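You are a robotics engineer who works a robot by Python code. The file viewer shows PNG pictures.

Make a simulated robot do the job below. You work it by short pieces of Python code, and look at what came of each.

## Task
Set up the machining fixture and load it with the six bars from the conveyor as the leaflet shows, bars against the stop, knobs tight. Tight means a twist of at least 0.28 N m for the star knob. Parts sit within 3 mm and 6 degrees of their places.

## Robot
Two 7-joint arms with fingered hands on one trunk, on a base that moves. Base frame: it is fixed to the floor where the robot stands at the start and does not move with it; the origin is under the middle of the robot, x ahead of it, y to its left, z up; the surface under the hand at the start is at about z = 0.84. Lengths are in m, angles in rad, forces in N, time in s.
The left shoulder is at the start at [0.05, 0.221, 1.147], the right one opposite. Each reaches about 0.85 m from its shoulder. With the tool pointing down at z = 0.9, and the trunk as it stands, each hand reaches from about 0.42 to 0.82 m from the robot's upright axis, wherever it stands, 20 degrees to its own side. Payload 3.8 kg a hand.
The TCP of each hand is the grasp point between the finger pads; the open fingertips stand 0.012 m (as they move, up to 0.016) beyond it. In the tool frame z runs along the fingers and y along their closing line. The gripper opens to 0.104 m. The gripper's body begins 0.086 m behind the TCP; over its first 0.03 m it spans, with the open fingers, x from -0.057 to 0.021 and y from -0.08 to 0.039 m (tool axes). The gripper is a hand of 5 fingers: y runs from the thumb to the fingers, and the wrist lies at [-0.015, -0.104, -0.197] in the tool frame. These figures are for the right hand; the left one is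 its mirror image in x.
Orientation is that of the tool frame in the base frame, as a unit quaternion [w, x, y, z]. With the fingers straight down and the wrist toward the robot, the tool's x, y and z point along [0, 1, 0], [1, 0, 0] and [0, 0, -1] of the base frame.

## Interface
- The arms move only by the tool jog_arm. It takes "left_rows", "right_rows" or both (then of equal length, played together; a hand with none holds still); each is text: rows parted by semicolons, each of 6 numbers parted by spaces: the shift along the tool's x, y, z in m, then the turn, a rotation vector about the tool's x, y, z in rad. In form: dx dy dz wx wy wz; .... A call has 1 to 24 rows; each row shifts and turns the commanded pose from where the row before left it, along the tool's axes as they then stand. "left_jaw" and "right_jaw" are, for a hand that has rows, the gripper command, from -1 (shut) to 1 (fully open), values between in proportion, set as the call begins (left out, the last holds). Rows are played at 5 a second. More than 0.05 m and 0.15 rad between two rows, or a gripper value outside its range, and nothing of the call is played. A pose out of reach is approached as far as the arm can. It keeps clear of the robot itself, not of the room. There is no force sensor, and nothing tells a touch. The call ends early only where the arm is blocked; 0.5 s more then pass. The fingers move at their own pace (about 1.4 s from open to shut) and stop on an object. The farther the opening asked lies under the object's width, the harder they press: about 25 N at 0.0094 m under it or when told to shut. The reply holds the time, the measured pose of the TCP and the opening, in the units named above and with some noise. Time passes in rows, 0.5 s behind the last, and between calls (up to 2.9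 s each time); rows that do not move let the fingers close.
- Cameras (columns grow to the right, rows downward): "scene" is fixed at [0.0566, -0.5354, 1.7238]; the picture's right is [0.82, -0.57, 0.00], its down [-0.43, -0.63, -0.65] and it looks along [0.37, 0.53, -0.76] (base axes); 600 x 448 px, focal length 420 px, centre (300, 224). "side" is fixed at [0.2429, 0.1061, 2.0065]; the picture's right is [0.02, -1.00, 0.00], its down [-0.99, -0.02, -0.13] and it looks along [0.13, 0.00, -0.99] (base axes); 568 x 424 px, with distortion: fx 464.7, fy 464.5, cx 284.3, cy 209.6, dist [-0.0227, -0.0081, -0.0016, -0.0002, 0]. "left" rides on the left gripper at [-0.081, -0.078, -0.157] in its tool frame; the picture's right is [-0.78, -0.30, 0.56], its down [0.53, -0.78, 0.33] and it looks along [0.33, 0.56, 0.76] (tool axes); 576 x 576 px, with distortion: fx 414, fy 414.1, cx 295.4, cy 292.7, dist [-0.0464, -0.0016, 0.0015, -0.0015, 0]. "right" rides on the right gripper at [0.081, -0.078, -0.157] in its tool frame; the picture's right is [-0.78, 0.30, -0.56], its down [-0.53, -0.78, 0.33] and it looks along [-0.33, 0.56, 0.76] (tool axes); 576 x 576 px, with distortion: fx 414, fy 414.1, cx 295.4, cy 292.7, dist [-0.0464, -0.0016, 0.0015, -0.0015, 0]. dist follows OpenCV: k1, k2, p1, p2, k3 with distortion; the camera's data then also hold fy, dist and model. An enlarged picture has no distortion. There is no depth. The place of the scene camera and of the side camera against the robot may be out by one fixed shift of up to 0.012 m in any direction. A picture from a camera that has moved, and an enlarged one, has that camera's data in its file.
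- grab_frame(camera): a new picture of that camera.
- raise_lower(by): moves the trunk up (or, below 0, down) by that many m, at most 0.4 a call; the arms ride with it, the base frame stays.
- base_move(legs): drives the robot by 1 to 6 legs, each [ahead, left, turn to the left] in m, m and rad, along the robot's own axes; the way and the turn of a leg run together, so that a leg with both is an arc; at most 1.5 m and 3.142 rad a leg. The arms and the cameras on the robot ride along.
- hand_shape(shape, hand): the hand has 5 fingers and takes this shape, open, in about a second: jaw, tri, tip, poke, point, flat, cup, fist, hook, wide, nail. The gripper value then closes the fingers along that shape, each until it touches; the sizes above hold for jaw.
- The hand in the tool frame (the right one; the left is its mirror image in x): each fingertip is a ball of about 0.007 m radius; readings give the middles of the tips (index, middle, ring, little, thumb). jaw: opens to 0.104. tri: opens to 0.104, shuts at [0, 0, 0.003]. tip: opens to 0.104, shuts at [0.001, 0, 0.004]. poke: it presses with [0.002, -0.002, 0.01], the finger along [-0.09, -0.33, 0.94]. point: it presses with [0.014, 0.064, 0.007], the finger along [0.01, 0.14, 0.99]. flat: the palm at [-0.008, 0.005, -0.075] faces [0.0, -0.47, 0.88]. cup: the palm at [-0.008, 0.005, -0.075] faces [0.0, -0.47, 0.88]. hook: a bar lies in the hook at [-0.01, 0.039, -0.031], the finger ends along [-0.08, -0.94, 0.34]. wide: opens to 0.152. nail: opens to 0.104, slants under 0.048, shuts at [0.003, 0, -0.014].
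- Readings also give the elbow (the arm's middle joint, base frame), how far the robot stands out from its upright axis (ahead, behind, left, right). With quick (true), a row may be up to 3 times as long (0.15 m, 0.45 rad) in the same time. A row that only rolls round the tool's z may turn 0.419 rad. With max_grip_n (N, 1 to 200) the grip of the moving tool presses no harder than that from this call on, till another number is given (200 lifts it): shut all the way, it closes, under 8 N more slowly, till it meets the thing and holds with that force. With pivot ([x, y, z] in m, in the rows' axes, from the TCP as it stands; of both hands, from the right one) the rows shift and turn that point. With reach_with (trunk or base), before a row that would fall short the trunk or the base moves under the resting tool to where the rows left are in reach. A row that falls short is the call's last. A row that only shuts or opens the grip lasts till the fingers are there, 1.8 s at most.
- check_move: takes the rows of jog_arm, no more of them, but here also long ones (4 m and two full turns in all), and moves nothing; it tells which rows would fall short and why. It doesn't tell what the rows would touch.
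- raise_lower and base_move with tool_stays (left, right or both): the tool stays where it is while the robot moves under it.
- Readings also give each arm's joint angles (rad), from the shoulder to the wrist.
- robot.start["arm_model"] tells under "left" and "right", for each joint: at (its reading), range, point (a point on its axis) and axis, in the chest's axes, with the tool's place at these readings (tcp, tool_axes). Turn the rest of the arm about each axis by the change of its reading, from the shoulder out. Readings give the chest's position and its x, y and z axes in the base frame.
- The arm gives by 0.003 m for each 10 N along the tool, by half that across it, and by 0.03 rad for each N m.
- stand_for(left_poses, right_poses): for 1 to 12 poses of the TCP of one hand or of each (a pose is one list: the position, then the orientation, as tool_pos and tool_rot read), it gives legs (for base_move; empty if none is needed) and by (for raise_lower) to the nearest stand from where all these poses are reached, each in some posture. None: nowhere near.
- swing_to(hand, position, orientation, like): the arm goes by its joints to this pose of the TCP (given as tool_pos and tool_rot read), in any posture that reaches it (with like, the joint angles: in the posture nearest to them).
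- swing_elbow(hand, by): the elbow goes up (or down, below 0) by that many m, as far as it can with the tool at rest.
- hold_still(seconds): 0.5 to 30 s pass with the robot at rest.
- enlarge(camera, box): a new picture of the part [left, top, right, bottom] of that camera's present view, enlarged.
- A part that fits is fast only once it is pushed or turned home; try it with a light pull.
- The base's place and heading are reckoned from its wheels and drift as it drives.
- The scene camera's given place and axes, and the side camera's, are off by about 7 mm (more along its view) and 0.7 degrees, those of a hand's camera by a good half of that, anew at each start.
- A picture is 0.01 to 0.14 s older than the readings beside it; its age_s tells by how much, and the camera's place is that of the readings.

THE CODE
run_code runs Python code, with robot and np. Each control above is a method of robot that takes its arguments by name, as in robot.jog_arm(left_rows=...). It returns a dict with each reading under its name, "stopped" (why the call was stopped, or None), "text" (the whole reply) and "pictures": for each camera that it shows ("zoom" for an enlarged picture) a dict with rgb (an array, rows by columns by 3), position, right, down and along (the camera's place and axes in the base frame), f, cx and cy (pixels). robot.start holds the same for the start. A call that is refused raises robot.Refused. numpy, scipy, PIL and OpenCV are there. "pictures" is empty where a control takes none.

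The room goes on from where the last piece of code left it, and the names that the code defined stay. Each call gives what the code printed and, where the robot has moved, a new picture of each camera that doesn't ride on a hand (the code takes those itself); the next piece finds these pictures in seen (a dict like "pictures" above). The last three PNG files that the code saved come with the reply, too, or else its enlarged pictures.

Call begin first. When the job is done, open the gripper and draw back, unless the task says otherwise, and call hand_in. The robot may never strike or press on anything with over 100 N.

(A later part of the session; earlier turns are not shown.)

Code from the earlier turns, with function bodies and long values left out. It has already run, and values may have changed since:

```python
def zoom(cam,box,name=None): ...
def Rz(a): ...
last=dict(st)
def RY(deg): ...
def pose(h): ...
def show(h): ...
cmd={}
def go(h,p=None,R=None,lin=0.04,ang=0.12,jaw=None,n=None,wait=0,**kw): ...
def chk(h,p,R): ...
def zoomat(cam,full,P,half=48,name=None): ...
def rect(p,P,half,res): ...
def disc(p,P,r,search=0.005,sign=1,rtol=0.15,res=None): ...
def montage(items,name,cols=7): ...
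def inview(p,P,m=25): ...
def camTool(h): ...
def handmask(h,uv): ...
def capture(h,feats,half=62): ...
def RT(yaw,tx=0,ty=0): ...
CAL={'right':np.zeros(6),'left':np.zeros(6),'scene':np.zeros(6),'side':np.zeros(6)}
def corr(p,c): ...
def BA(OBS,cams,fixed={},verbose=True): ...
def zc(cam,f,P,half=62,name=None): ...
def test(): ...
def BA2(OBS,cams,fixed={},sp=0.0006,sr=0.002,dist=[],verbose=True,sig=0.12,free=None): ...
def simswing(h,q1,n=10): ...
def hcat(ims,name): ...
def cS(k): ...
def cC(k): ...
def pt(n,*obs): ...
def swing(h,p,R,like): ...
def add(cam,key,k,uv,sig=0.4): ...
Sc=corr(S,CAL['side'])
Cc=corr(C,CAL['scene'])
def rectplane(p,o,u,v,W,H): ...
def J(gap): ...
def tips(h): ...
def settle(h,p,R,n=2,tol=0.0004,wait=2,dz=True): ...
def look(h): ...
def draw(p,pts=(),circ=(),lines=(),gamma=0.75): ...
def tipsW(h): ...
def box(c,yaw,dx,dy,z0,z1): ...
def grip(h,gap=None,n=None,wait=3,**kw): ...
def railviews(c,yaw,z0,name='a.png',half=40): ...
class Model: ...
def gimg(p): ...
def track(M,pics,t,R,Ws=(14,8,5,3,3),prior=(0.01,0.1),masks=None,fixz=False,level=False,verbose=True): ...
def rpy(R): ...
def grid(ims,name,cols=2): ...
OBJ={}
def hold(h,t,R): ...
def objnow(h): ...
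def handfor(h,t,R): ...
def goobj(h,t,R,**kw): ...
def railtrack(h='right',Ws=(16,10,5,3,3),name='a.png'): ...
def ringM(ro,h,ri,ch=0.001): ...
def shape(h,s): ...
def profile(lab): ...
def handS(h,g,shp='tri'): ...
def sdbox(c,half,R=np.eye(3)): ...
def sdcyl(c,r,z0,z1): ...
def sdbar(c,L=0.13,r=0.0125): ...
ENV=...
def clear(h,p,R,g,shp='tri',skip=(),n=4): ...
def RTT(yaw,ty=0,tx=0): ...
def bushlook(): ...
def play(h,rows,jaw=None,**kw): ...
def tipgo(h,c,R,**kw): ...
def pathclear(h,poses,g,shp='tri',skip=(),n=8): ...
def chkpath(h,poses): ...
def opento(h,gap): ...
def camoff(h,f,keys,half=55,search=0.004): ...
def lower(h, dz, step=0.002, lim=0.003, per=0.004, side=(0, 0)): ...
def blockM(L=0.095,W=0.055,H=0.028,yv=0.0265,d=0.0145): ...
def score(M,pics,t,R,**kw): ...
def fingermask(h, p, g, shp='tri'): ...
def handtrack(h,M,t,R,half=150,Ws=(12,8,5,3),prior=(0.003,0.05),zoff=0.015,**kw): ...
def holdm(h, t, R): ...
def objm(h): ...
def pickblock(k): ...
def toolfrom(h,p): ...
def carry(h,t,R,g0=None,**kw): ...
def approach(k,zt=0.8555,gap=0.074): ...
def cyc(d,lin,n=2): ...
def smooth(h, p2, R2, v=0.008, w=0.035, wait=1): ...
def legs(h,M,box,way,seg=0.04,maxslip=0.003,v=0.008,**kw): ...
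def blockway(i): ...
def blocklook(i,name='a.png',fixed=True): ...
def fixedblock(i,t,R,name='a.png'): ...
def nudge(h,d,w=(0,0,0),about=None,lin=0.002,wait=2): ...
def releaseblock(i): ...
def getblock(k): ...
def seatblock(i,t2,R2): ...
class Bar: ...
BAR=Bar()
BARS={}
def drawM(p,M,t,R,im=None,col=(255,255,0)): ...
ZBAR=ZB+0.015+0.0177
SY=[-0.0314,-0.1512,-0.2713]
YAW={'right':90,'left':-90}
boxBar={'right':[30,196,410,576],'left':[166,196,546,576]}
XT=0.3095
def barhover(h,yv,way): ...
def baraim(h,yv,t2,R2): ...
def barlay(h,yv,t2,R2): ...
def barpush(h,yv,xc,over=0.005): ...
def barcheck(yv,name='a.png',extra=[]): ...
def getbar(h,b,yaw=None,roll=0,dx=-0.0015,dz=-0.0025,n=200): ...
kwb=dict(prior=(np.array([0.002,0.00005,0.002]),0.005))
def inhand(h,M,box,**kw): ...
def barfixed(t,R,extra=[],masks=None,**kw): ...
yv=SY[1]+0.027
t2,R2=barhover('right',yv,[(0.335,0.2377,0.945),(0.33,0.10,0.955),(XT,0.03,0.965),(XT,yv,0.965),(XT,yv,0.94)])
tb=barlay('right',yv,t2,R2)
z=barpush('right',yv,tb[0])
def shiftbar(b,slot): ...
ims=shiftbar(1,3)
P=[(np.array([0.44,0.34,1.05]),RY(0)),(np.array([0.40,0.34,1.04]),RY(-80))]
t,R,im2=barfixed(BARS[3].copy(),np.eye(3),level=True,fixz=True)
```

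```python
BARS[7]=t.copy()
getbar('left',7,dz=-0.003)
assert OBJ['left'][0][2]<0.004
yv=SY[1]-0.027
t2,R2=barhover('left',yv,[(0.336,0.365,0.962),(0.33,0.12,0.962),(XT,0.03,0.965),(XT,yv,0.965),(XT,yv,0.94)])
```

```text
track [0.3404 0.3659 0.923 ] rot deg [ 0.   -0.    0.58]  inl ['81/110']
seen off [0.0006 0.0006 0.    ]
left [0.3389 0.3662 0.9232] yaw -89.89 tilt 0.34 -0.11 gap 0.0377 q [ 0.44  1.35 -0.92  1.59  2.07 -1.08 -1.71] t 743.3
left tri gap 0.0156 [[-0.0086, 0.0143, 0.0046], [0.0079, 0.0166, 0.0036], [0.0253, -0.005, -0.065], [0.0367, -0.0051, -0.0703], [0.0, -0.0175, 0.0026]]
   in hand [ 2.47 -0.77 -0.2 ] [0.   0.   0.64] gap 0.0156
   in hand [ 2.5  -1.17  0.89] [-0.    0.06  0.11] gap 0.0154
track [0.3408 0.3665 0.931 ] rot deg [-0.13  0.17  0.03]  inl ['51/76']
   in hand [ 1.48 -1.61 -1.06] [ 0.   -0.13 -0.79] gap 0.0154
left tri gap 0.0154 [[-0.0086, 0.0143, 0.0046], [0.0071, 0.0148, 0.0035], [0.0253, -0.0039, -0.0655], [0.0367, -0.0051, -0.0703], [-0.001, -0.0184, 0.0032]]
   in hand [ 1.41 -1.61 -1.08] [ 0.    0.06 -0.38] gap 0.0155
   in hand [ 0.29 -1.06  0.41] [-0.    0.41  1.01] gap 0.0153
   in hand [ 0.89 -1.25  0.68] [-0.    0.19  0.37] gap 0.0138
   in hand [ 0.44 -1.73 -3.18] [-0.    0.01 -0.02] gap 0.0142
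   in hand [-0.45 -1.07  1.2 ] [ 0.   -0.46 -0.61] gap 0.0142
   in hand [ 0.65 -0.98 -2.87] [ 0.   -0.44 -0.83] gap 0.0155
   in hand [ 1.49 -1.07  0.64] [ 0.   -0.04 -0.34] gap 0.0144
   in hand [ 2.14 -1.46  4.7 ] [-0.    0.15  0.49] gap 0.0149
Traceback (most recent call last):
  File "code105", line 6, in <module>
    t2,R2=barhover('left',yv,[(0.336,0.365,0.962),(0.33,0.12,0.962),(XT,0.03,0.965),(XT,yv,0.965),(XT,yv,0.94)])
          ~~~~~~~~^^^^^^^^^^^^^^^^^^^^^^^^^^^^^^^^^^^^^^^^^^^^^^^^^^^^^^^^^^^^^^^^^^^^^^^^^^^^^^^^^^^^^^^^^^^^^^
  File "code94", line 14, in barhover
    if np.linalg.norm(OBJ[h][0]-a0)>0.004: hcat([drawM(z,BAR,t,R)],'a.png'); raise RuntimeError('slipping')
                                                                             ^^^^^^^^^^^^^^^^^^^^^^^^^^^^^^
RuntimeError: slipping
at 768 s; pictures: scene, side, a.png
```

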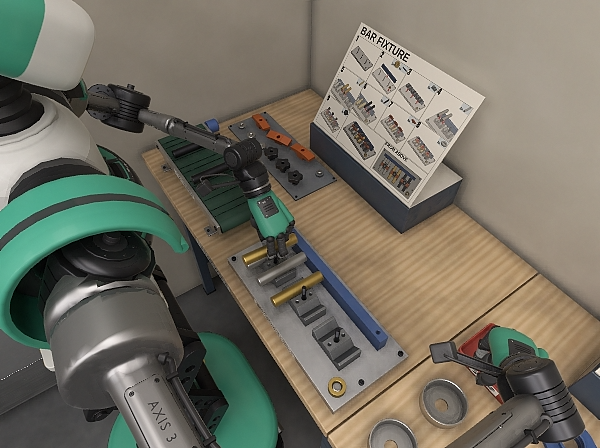

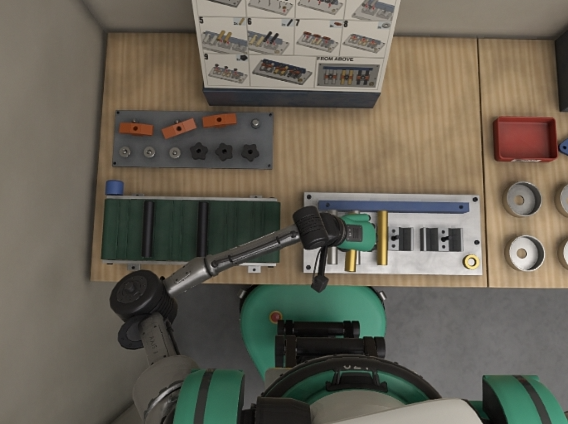

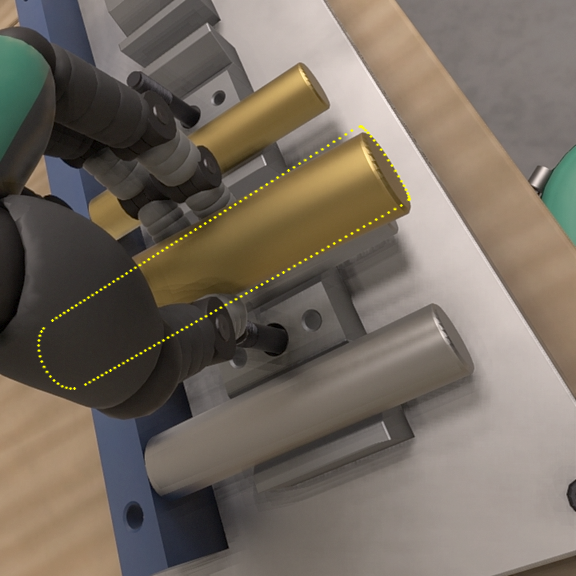

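```python
p,Rh=pose('left'); t2,R2,ims=barfixed(p+[0.001,0.001,-0.001],np.eye(3),prior=(0.004,0.05)); show('left'); tips('left'); print('bar below TCP mm',(p-t2)*1e3)
z=corr(zoom('left',boxBar['left']),CAL['left']); hcat(ims+[drawM(z,BAR,t2,R2)],'a.png')
```

```text
track [ 0.3123 -0.0415  0.961 ] rot deg [0.04 3.48 1.54]  inl ['48/166', '50/166']
left [ 0.3087 -0.0423  0.9642] yaw -89.77 tilt -0.12 0.34 gap 0.0149 q [ 0.69  0.59 -1.2   1.96  1.11 -1.06 -0.43] t 767.9
left tri gap 0.0149 [[-0.0082, 0.0139, 0.004], [0.0102, 0.0159, 0.004], [0.0253, -0.0039, -0.0655], [0.0367, -0.0051, -0.0703], [0.0021, -0.0184, 0.0037]]
bar below TCP mm [-3.6171 -0.8116  3.222 ]
at 768 s; pictures: a.png
```

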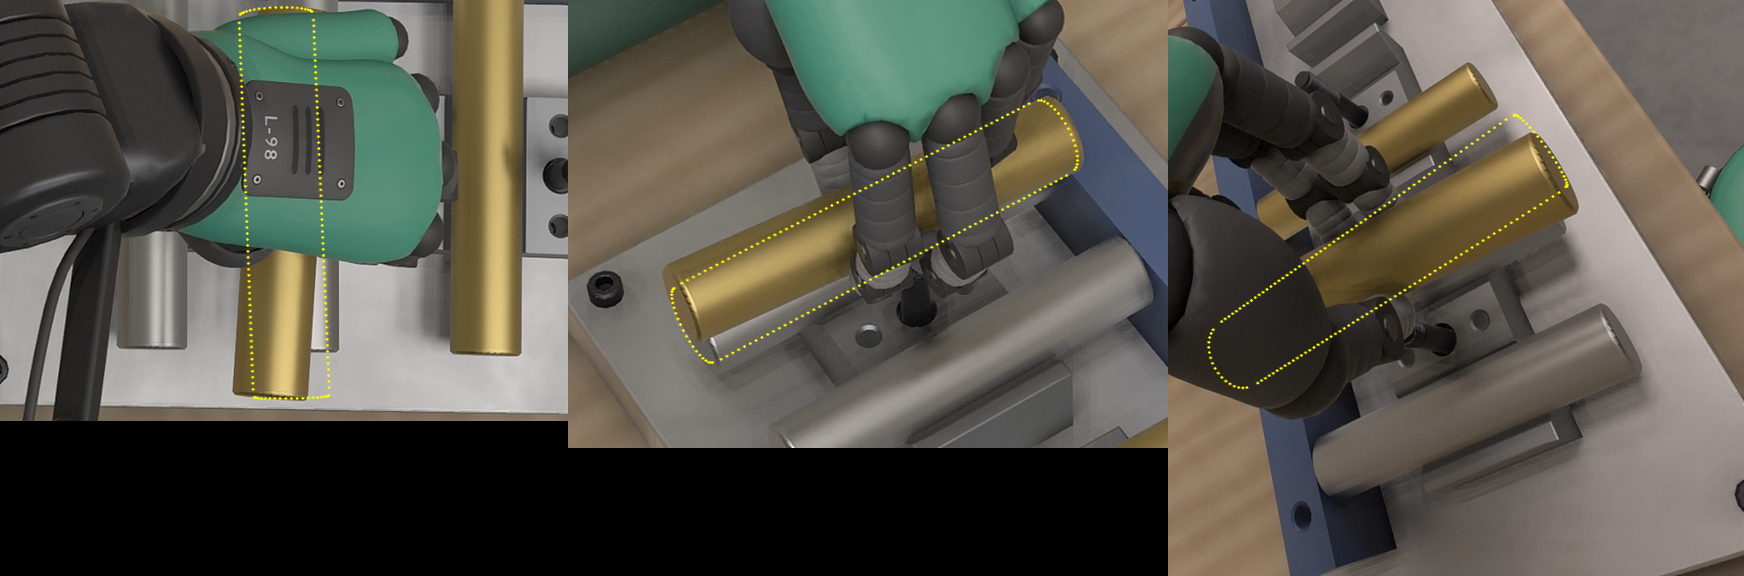

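```python
def bar3(h,Ws=(10,6,4,3)):
    p,Rh=pose(h); t=p+[0.001,0,-0.001]; z=corr(zoom(h,boxBar[h]),CAL[h]); pics=[zc('side',Sc,t,42),zc('scene',Cc,t,40),z]
    ms=[fingermask(h,q,last[h+'_finger_gap']) for q in pics]
    res=[score(BAR,pics,t,Rz(np.radians(y)),Ws=Ws,prior=(0.003,0.04),masks=ms) for y in (-4,-2,0,2,4)]
    n,t2,R2=max(res,key=lambda r:r[0]); print('bar',t2,np.round(rpy(R2),2),'inliers',[r[0] for r in res],'in hand',np.round(Rh.T@(t2-p)*1e3,1))
    OBJ[h]=(Rh.T@(t2-p),Rh.T@R2)
    return t2,R2,[drawM(q,BAR,t2,R2) for q in pics]
t2,R2,ims=bar3('left'); hcat(ims,'a.png')
```

```text
bar [ 0.3119 -0.0411  0.962 ] [ 0.1   1.48 -4.4 ] inliers [142, 135, 81, 62, 78] in hand [ 3.3 -1.2  2.2]
at 768 s; pictures: a.png
```

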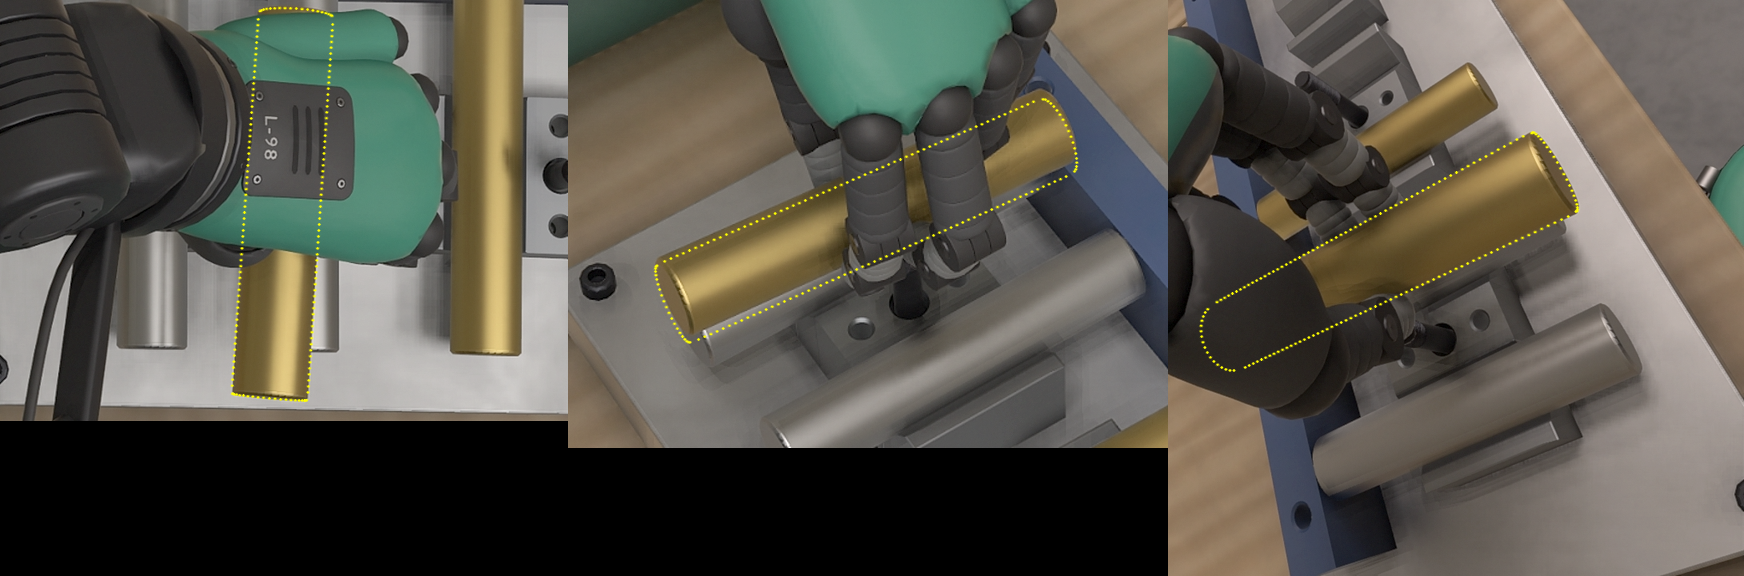

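```python
def barhover(h,yv,way):
    Rh=RY(YAW[h]); pts=[np.array(w,float) for w in way]+[np.array([XT,yv,0.918])]
    for p in pts:
        p0=cmd[h][0].copy(); n=int(np.ceil(np.linalg.norm(p-p0)/0.14))
        for s in np.arange(1,n+1)/n:
            smooth(h,p0+(p-p0)*s,Rh); g=last[h+'_finger_gap']; print(g,end=' ')
            if g<0.011: raise RuntimeError('slipping')
    play(h,[np.zeros(6)]*2); t2,R2,ims=bar3(h); show(h); print('thumb',tipsW(h)[4],'V y',yv); hcat(ims,'a.png'); return t2,R2
t2,R2=barhover('left',yv,[(XT,yv,0.965),(XT,yv,0.94)])
```

```text
0.0152 0.0152 0.0152 bar [ 0.311  -0.1802  0.9182] [ 2.52  0.85 -1.32] inliers [167, 164, 168, 157, 139] in hand [ 1.9 -1.6  0.9]
left [ 0.3091 -0.1818  0.9191] yaw -89.77 tilt -0.23 0.34 gap 0.0152 q [ 0.71  0.13 -1.31  1.53  0.93 -0.99 -0.36] t 775.6
thumb [ 0.3106 -0.1643  0.9171] V y -0.1782
at 776 s; pictures: scene, side, a.png
```

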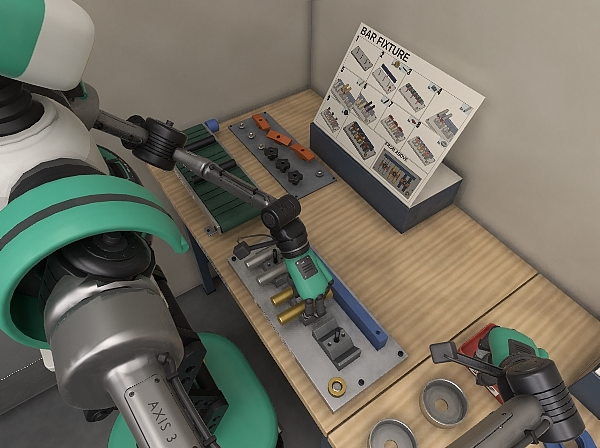

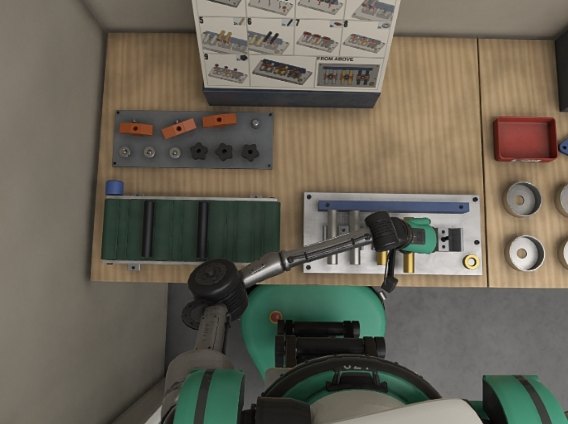

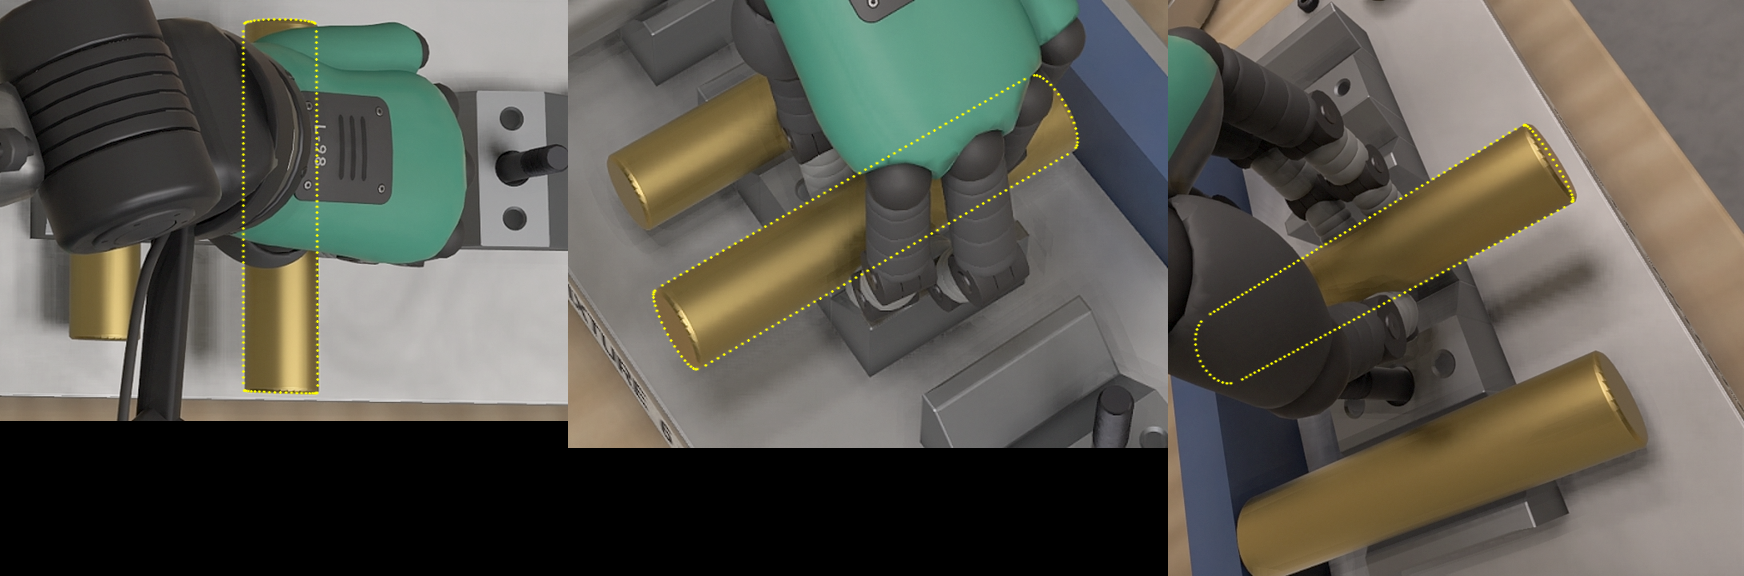

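```python
tb=barlay('left',yv,t2,Rz(np.radians(-0.3)))
assert abs(tb[2]-ZBAR)<0.002 and abs(tb[1]-yv)<0.002 and abs(tb[0]-0.31)<0.006
z=barpush('left',yv,tb[0])
go('left',(0.33,0.0,1.04),RY(-80)); go('left',(0.45,0.33,1.06),RY(-50)); go('left',(0.53,0.42,1.08),RY(-35),wait=1)
ENV['B2R']=sdbar(barcheck(yv,'a.png',extra=[draw(z)]))
```

```text
down 0.0080 z 0.9100 lag 0.0000 gap 0.0152 [ 0.3105 -0.1797]
  down 0.0110 z 0.9068 lag -0.0002 gap 0.0152 [ 0.3097 -0.179 ]
  down 0.0020 z 0.9060 lag 0.0012 gap 0.0151 [ 0.3092 -0.1797]
  down 0.0040 z 0.9034 lag 0.0006 gap 0.0152 [ 0.3089 -0.1808]
  down 0.0060 z 0.9032 lag 0.0024 gap 0.0153 [ 0.3088 -0.1809]
track [ 0.3101 -0.1795  0.9035] rot deg [ 2.26  1.07 -0.79]  inl ['68/75']
   in hand [ 1.02 -1.22  0.6 ] [ 0.01 -0.31 -0.52] gap 0.0153
left [ 0.3088 -0.1809  0.9032] yaw -89.77 tilt -0.46 0.23 gap 0.0153 q [ 0.69  0.13 -1.32  1.5   0.93 -0.96 -0.39] t 780.9
left tri gap 0.0295 [[-0.009, 0.0218, 0.0035], [0.0076, 0.0223, 0.0045], [0.0248, -0.0064, -0.0557], [0.0357, -0.0091, -0.0624], [-0.0011, -0.0234, 0.0025]]
left tri gap 0.0336 [[-0.0088, 0.0238, 0.0033], [0.0084, 0.0238, 0.0038], [0.0248, -0.0064, -0.0557], [0.0357, -0.0091, -0.0624], [-0.0008, -0.0271, 0.003]]
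track [ 0.3101 -0.1778  0.895 ] rot deg [ 0.    0.   -1.26]  inl ['97/166', '102/166']
every row is in reach (13.1, 'B2L')
left tri gap 0.0061 [[-0.0096, 0.0088, 0.0037], [0.0083, 0.0086, 0.0039], [0.0248, -0.0064, -0.0557], [0.0357, -0.0091, -0.0624], [-0.0001, -0.0099, 0.0017]]
  x [ 0.2446 -0.1716  0.8973] middle tip [ 0.2538 -0.1808  0.8938]
  x 0.2454 lag 0.0012 middle tip [ 0.2546 -0.1806  0.8937] [0.0092, 0.0092, 0.0035]
  x 0.2475 lag 0.0011 middle tip [ 0.2567 -0.1806  0.8934] [0.0092, 0.0092, 0.0035]
  x 0.2489 lag 0.0017 middle tip [ 0.2573 -0.1808  0.8931] [0.0084, 0.009, 0.0043]
  x 0.2493 lag 0.0033 middle tip [ 0.2582 -0.1804  0.8936] [0.009, 0.0089, 0.0038]
track [ 0.3284 -0.1781  0.8949] rot deg [ 0.    0.   -1.17]  inl ['134/166', '155/166']
gap to rail mm -0.2
at 805 s; pictures: scene, side, a.png
```

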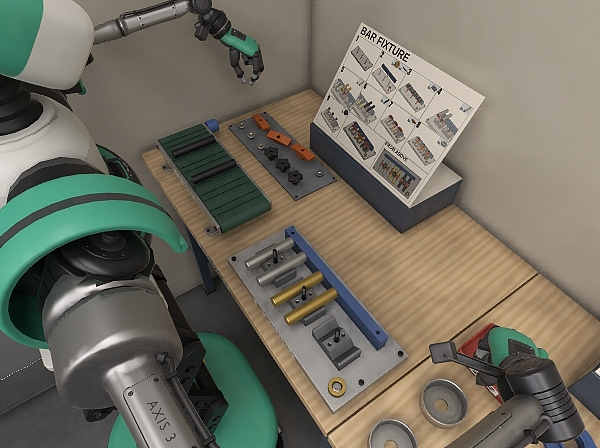

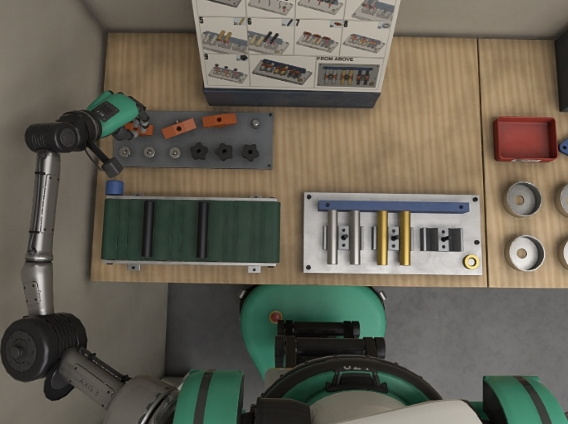

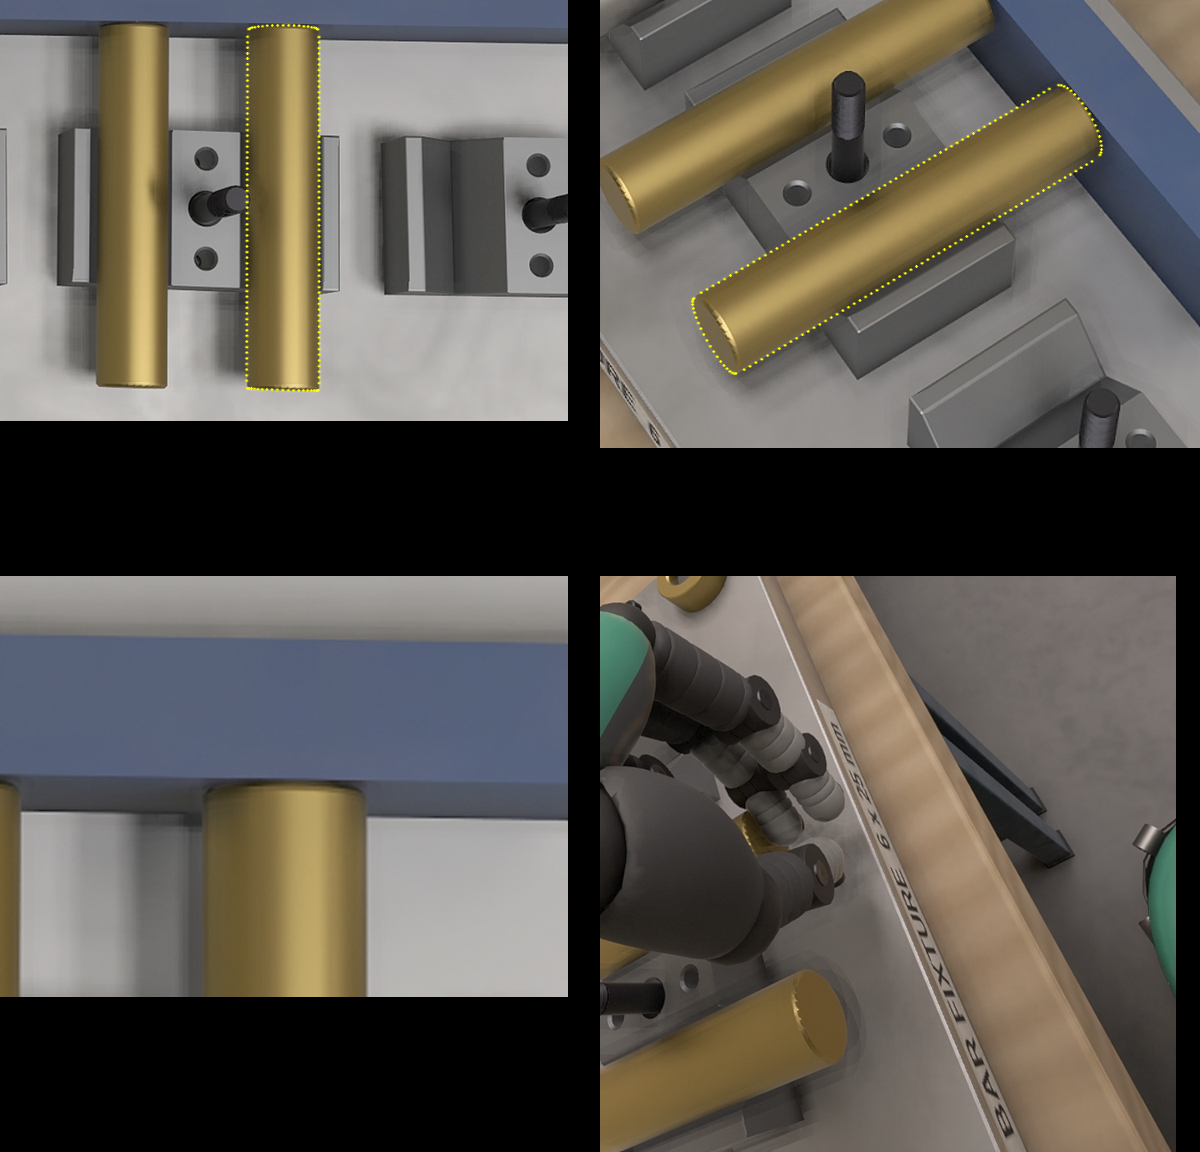

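```python
go('right',(0.42,-0.15,1.08),RY(60),jaw=J(0.039))
print(chkpath('right',[(BARS[4]+[0,0,0.1],RY(90)),(BARS[4],RY(90))]))
getbar('right',4,dz=-0.003)
t2,R2,ims=bar3('right'); hcat(ims,'b.png')
```

```text
every row is in reach
track [0.3404 0.302  0.923 ] rot deg [ 0.   -0.    0.16]  inl ['70/106']
seen off [0.0017 0.0004 0.    ]
right [0.3384 0.303  0.925 ] yaw 90.11 tilt 0.11 0.11 gap 0.0401 q [ 1.   -0.33 -1.57  0.88  1.29 -0.77 -0.44] t 814.5
right tri gap 0.0199 [[0.0088, 0.0156, 0.0031], [-0.0087, 0.015, 0.0044], [-0.0247, -0.0052, -0.0645], [-0.0368, -0.0056, -0.0692], [-0.0005, -0.0167, 0.0023]]
   in hand [-2.5  -0.33  1.69] [-0.    0.    0.77] gap 0.0199
   in hand [-2.33 -0.39  0.15] [ 0.01 -0.39 -0.33] gap 0.0197
track [0.3402 0.3006 0.9325] rot deg [-0.27 -0.56 -0.42]  inl ['66/75']
   in hand [-2.35 -0.39 -0.26] [ 0.   -0.28 -0.08] gap 0.0197
right tri gap 0.0197 [[0.0088, 0.0156, 0.0031], [-0.0087, 0.015, 0.0044], [-0.0245, -0.004, -0.0666], [-0.0369, -0.0053, -0.0707], [-0.0005, -0.0167, 0.0023]]
bar [0.3398 0.3    0.9339] [-1.27 -1.69 -1.8 ] inliers [132, 162, 157, 157, 160] in hand [-0.8 -3.4 -2. ]
at 822 s; pictures: scene, side, a.png, b.png
```

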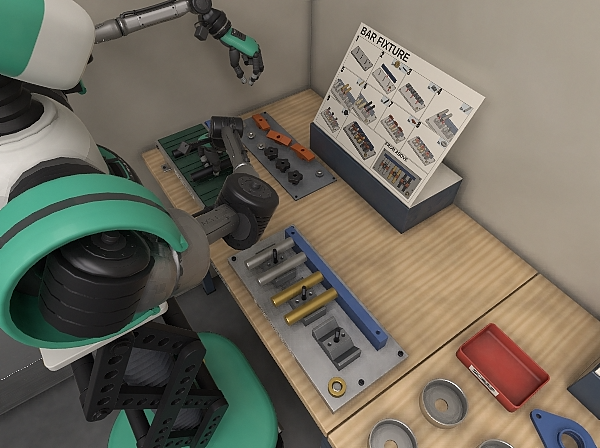

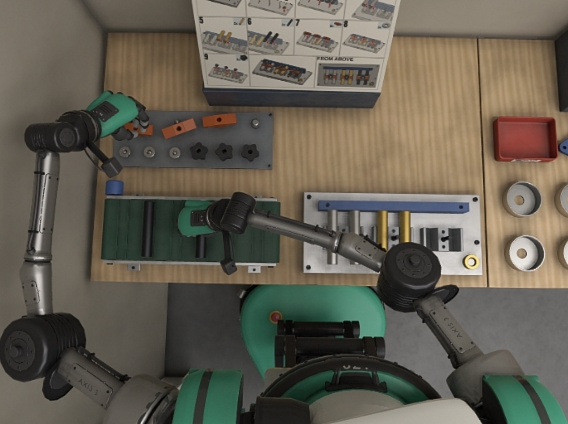

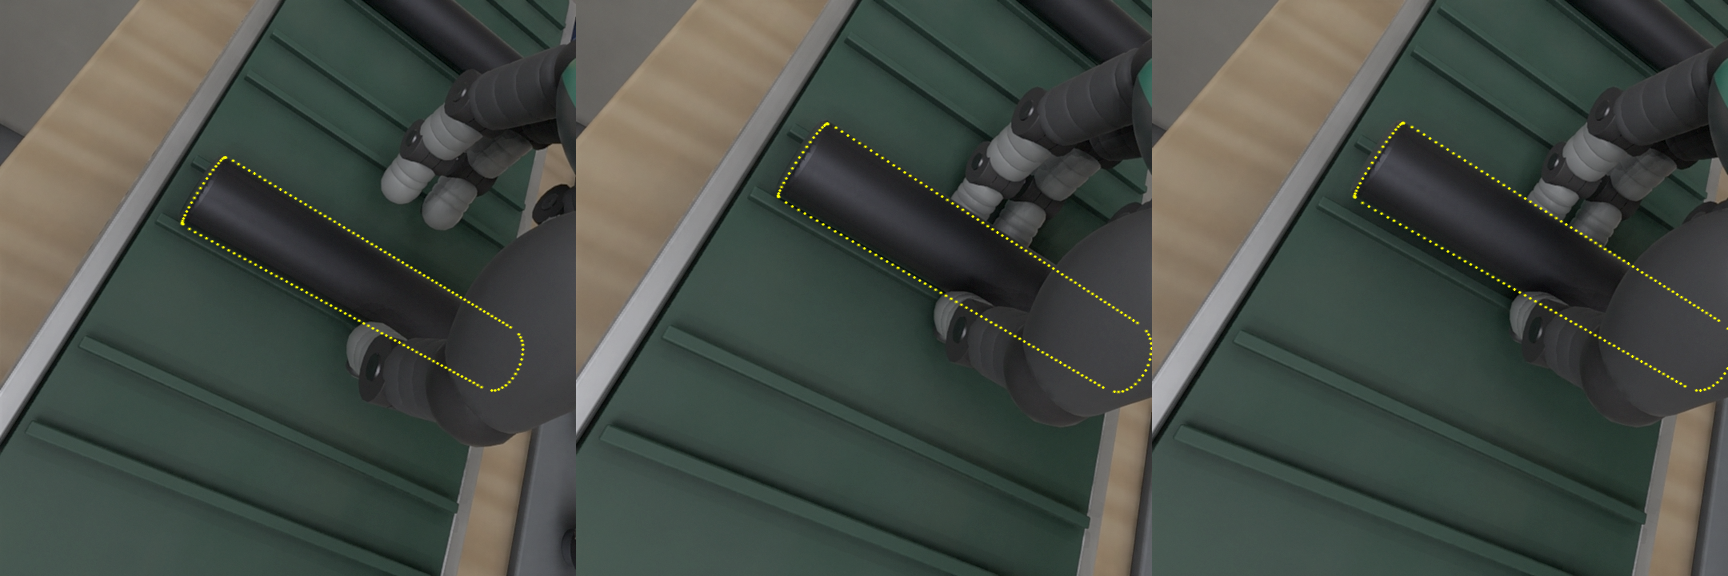

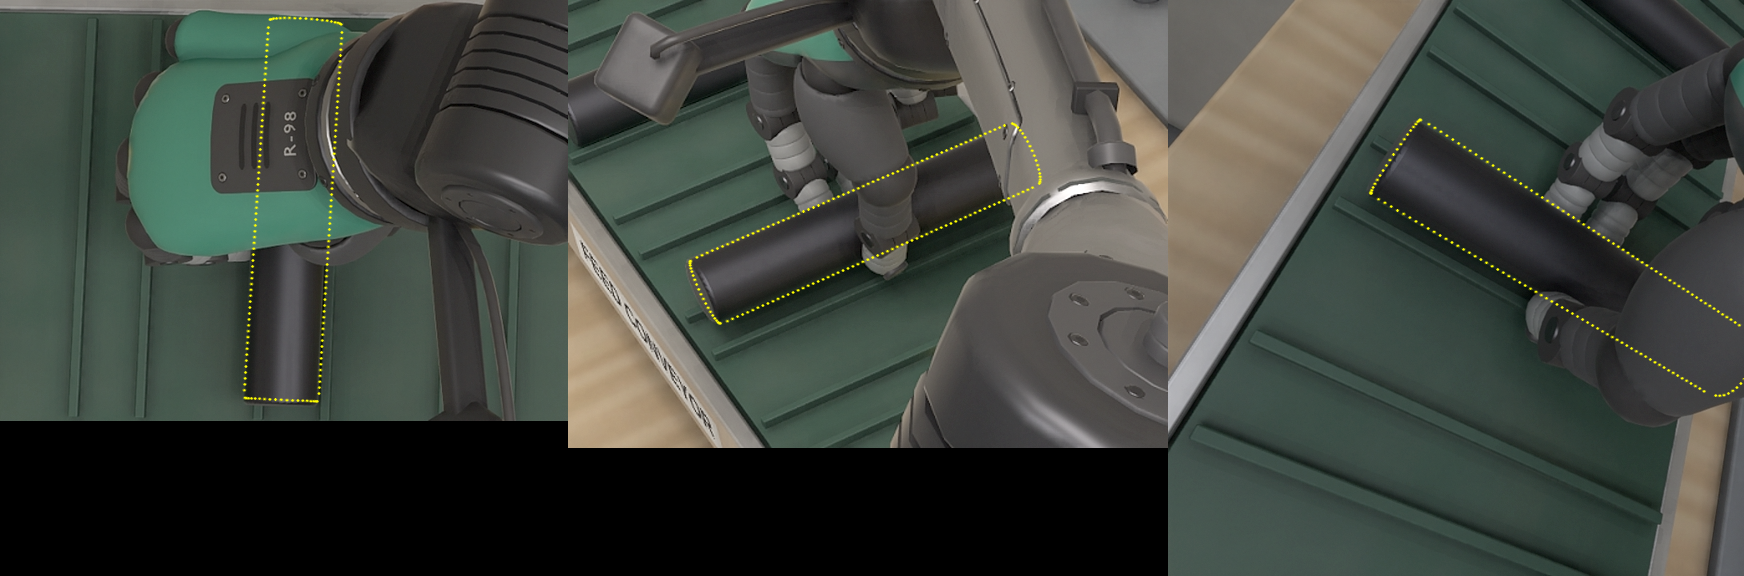

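```python
import inspect
yv=SY[2]+0.027
t2,R2=barhover('right',yv,[(0.335,0.30,0.945),(0.33,0.10,0.955),(XT,0.03,0.965),(XT,yv,0.965),(XT,yv,0.94)])
print(t2,rpy(R2))
show('right')
```

```text
0.0196 0.0192 0.0193 0.0176 0.0189 0.0179 0.0181 0.0174 bar [ 0.3071 -0.2454  0.9186] [-3.26  0.37 -2.21] inliers [171, 169, 171, 172, 166] in hand [ 0.7 -0.3  2.3]
right [ 0.3078 -0.2451  0.9209] yaw 89.54 tilt 0.00 0.23 gap 0.0176 q [ 0.94  1.35 -1.56  1.92  1.95 -0.76 -1.38] t 844.7
thumb [ 0.3078 -0.2634  0.9182] V y -0.2443
[ 0.3071 -0.2454  0.9186] [-3.2574  0.3656 -2.2092]
right [ 0.3078 -0.2451  0.9209] yaw 89.54 tilt 0.00 0.23 gap 0.0176 q [ 0.94  1.35 -1.56  1.92  1.95 -0.76 -1.38] t 844.7
at 845 s; pictures: scene, side, a.png
```

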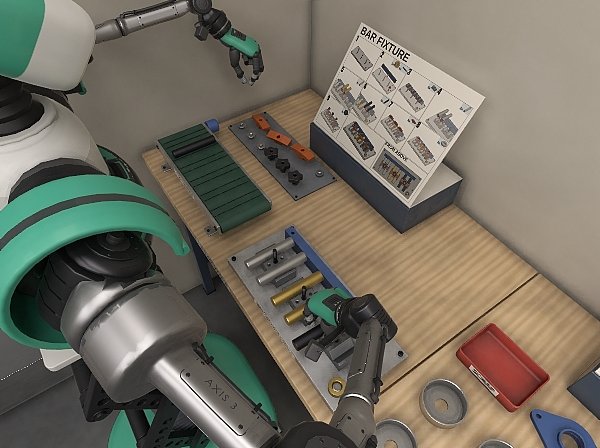

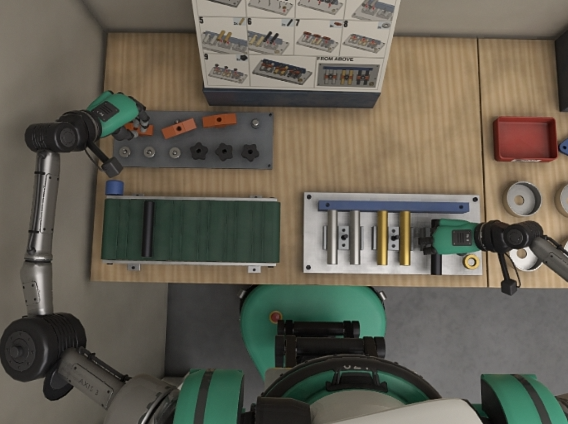

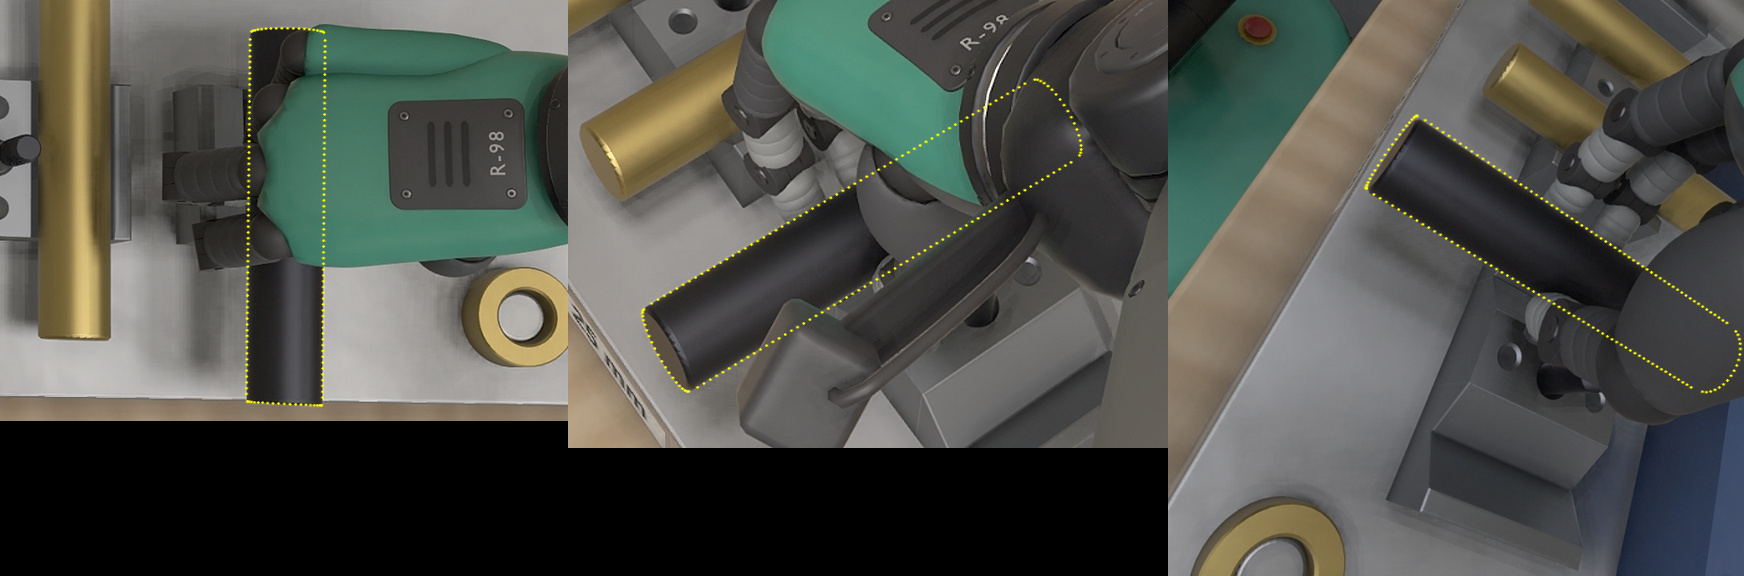

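```python
tb=barlay('right',yv,t2,R2); print(tb)
```

```text
  down 0.0080 z 0.9113 lag -0.0012 gap 0.0177 [ 0.3098 -0.2433]
  down 0.0135 z 0.9067 lag -0.0003 gap 0.0177 [ 0.3103 -0.2435]
  down 0.0020 z 0.9034 lag -0.0013 gap 0.0177 [ 0.3097 -0.243 ]
  down 0.0040 z 0.9040 lag 0.0013 gap 0.0177 [ 0.3105 -0.242 ]
  down 0.0060 z 0.9039 lag 0.0032 gap 0.0178 [ 0.3105 -0.2419]
track [ 0.3103 -0.2444  0.902 ] rot deg [-3.36 -0.13  0.02]  inl ['42/77']
   in hand [-1.44 -0.74  1.53] [ 0.01 -0.28 -0.44] gap 0.0178
right [ 0.3105 -0.2419  0.9039] yaw 91.26 tilt 0.11 0.23 gap 0.0178 q [ 0.91  1.3  -1.56  1.86  1.95 -0.77 -1.43] t 850.0
right tri gap 0.0298 [[0.0083, 0.022, 0.0038], [-0.0087, 0.0226, 0.0037], [-0.0256, -0.0077, -0.0558], [-0.0366, -0.0082, -0.0614], [0.0003, -0.0217, 0.003]]
right tri gap 0.0364 [[0.009, 0.024, 0.0033], [-0.0093, 0.0238, 0.0041], [-0.0256, -0.0077, -0.0558], [-0.0366, -0.0082, -0.0614], [0.0002, -0.0263, 0.0033]]
track [ 0.3103 -0.2444  0.895 ] rot deg [ 0.    0.   -0.17]  inl ['109/166', '67/166']
[ 0.3103 -0.2444  0.895 ]
at 856 s; pictures: scene, side, a.png
```

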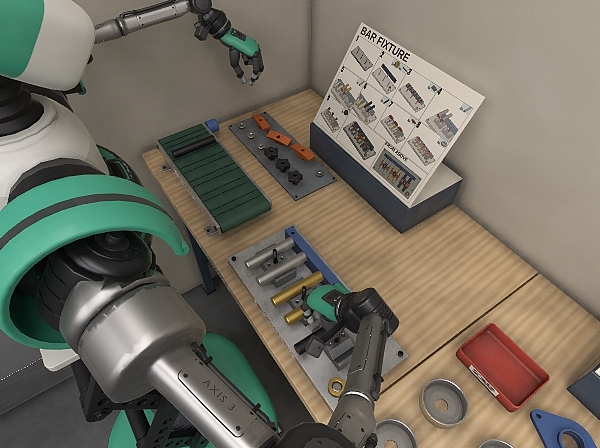

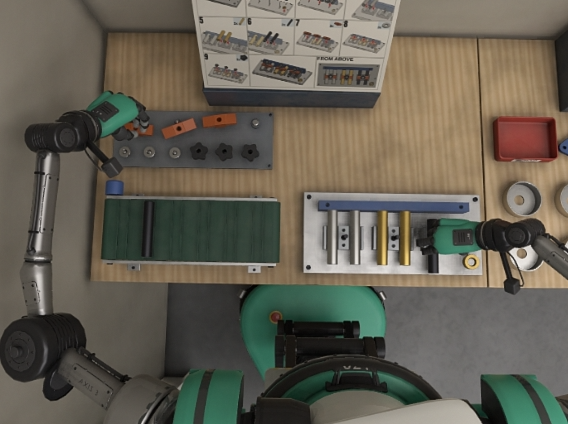

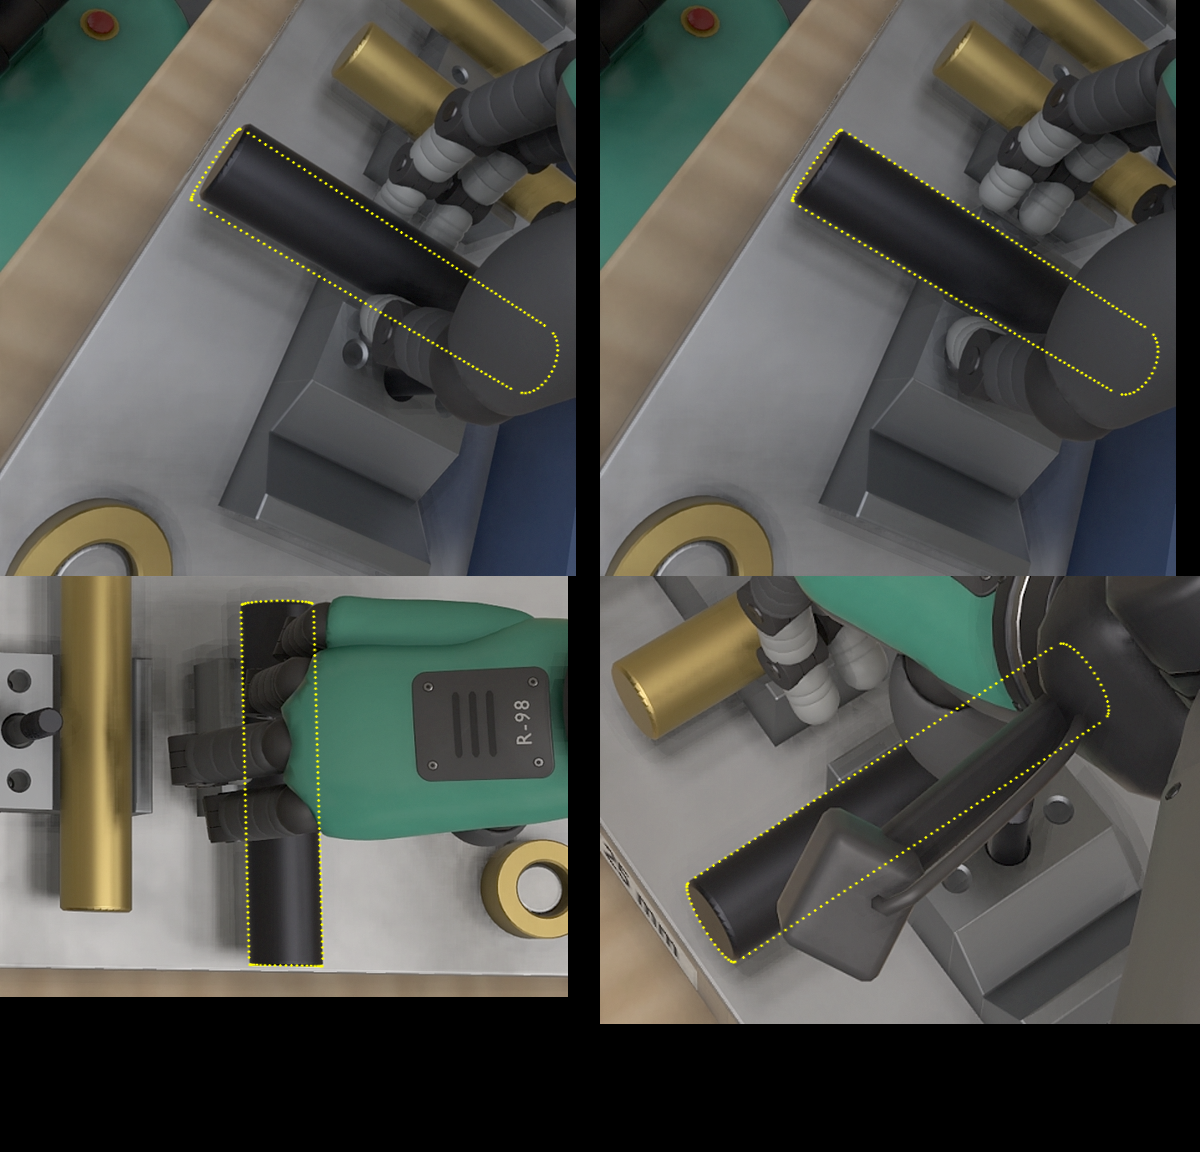

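```python
z=barpush('right',yv,tb[0])
go('right',(0.32,-0.30,1.02),RY(80)); go('right',(0.42,-0.50,1.08),RY(30))
ENV['B3L']=sdbar(barcheck(yv,extra=[draw(z)]))
```

```text
every row is in reach (24.5, 'plate')
right tri gap 0.0044 [[0.0077, 0.0074, 0.004], [-0.0088, 0.0092, 0.0045], [-0.0247, -0.0069, -0.055], [-0.0373, -0.0084, -0.0627], [0.0002, -0.0098, 0.0033]]
  x [ 0.2437 -0.2529  0.8956] middle tip [ 0.2525 -0.2437  0.8911]
  x 0.2473 lag -0.0016 middle tip [ 0.2561 -0.2434  0.8922] [-0.0088, 0.0092, 0.0045]
  x 0.2482 lag -0.0005 middle tip [ 0.257  -0.2445  0.8932] [-0.0088, 0.0092, 0.0045]
  x 0.2493 lag 0.0004 middle tip [ 0.2581 -0.2444  0.8919] [-0.0088, 0.0092, 0.0045]
  x 0.2515 lag 0.0002 middle tip [ 0.2595 -0.2445  0.8935] [-0.008, 0.0086, 0.0033]
track [ 0.3286 -0.2444  0.8955] rot deg [ 0.    0.   -0.23]  inl ['159/166', '131/166']
gap to rail mm -0.4
at 873 s; pictures: scene, side, a.png
```

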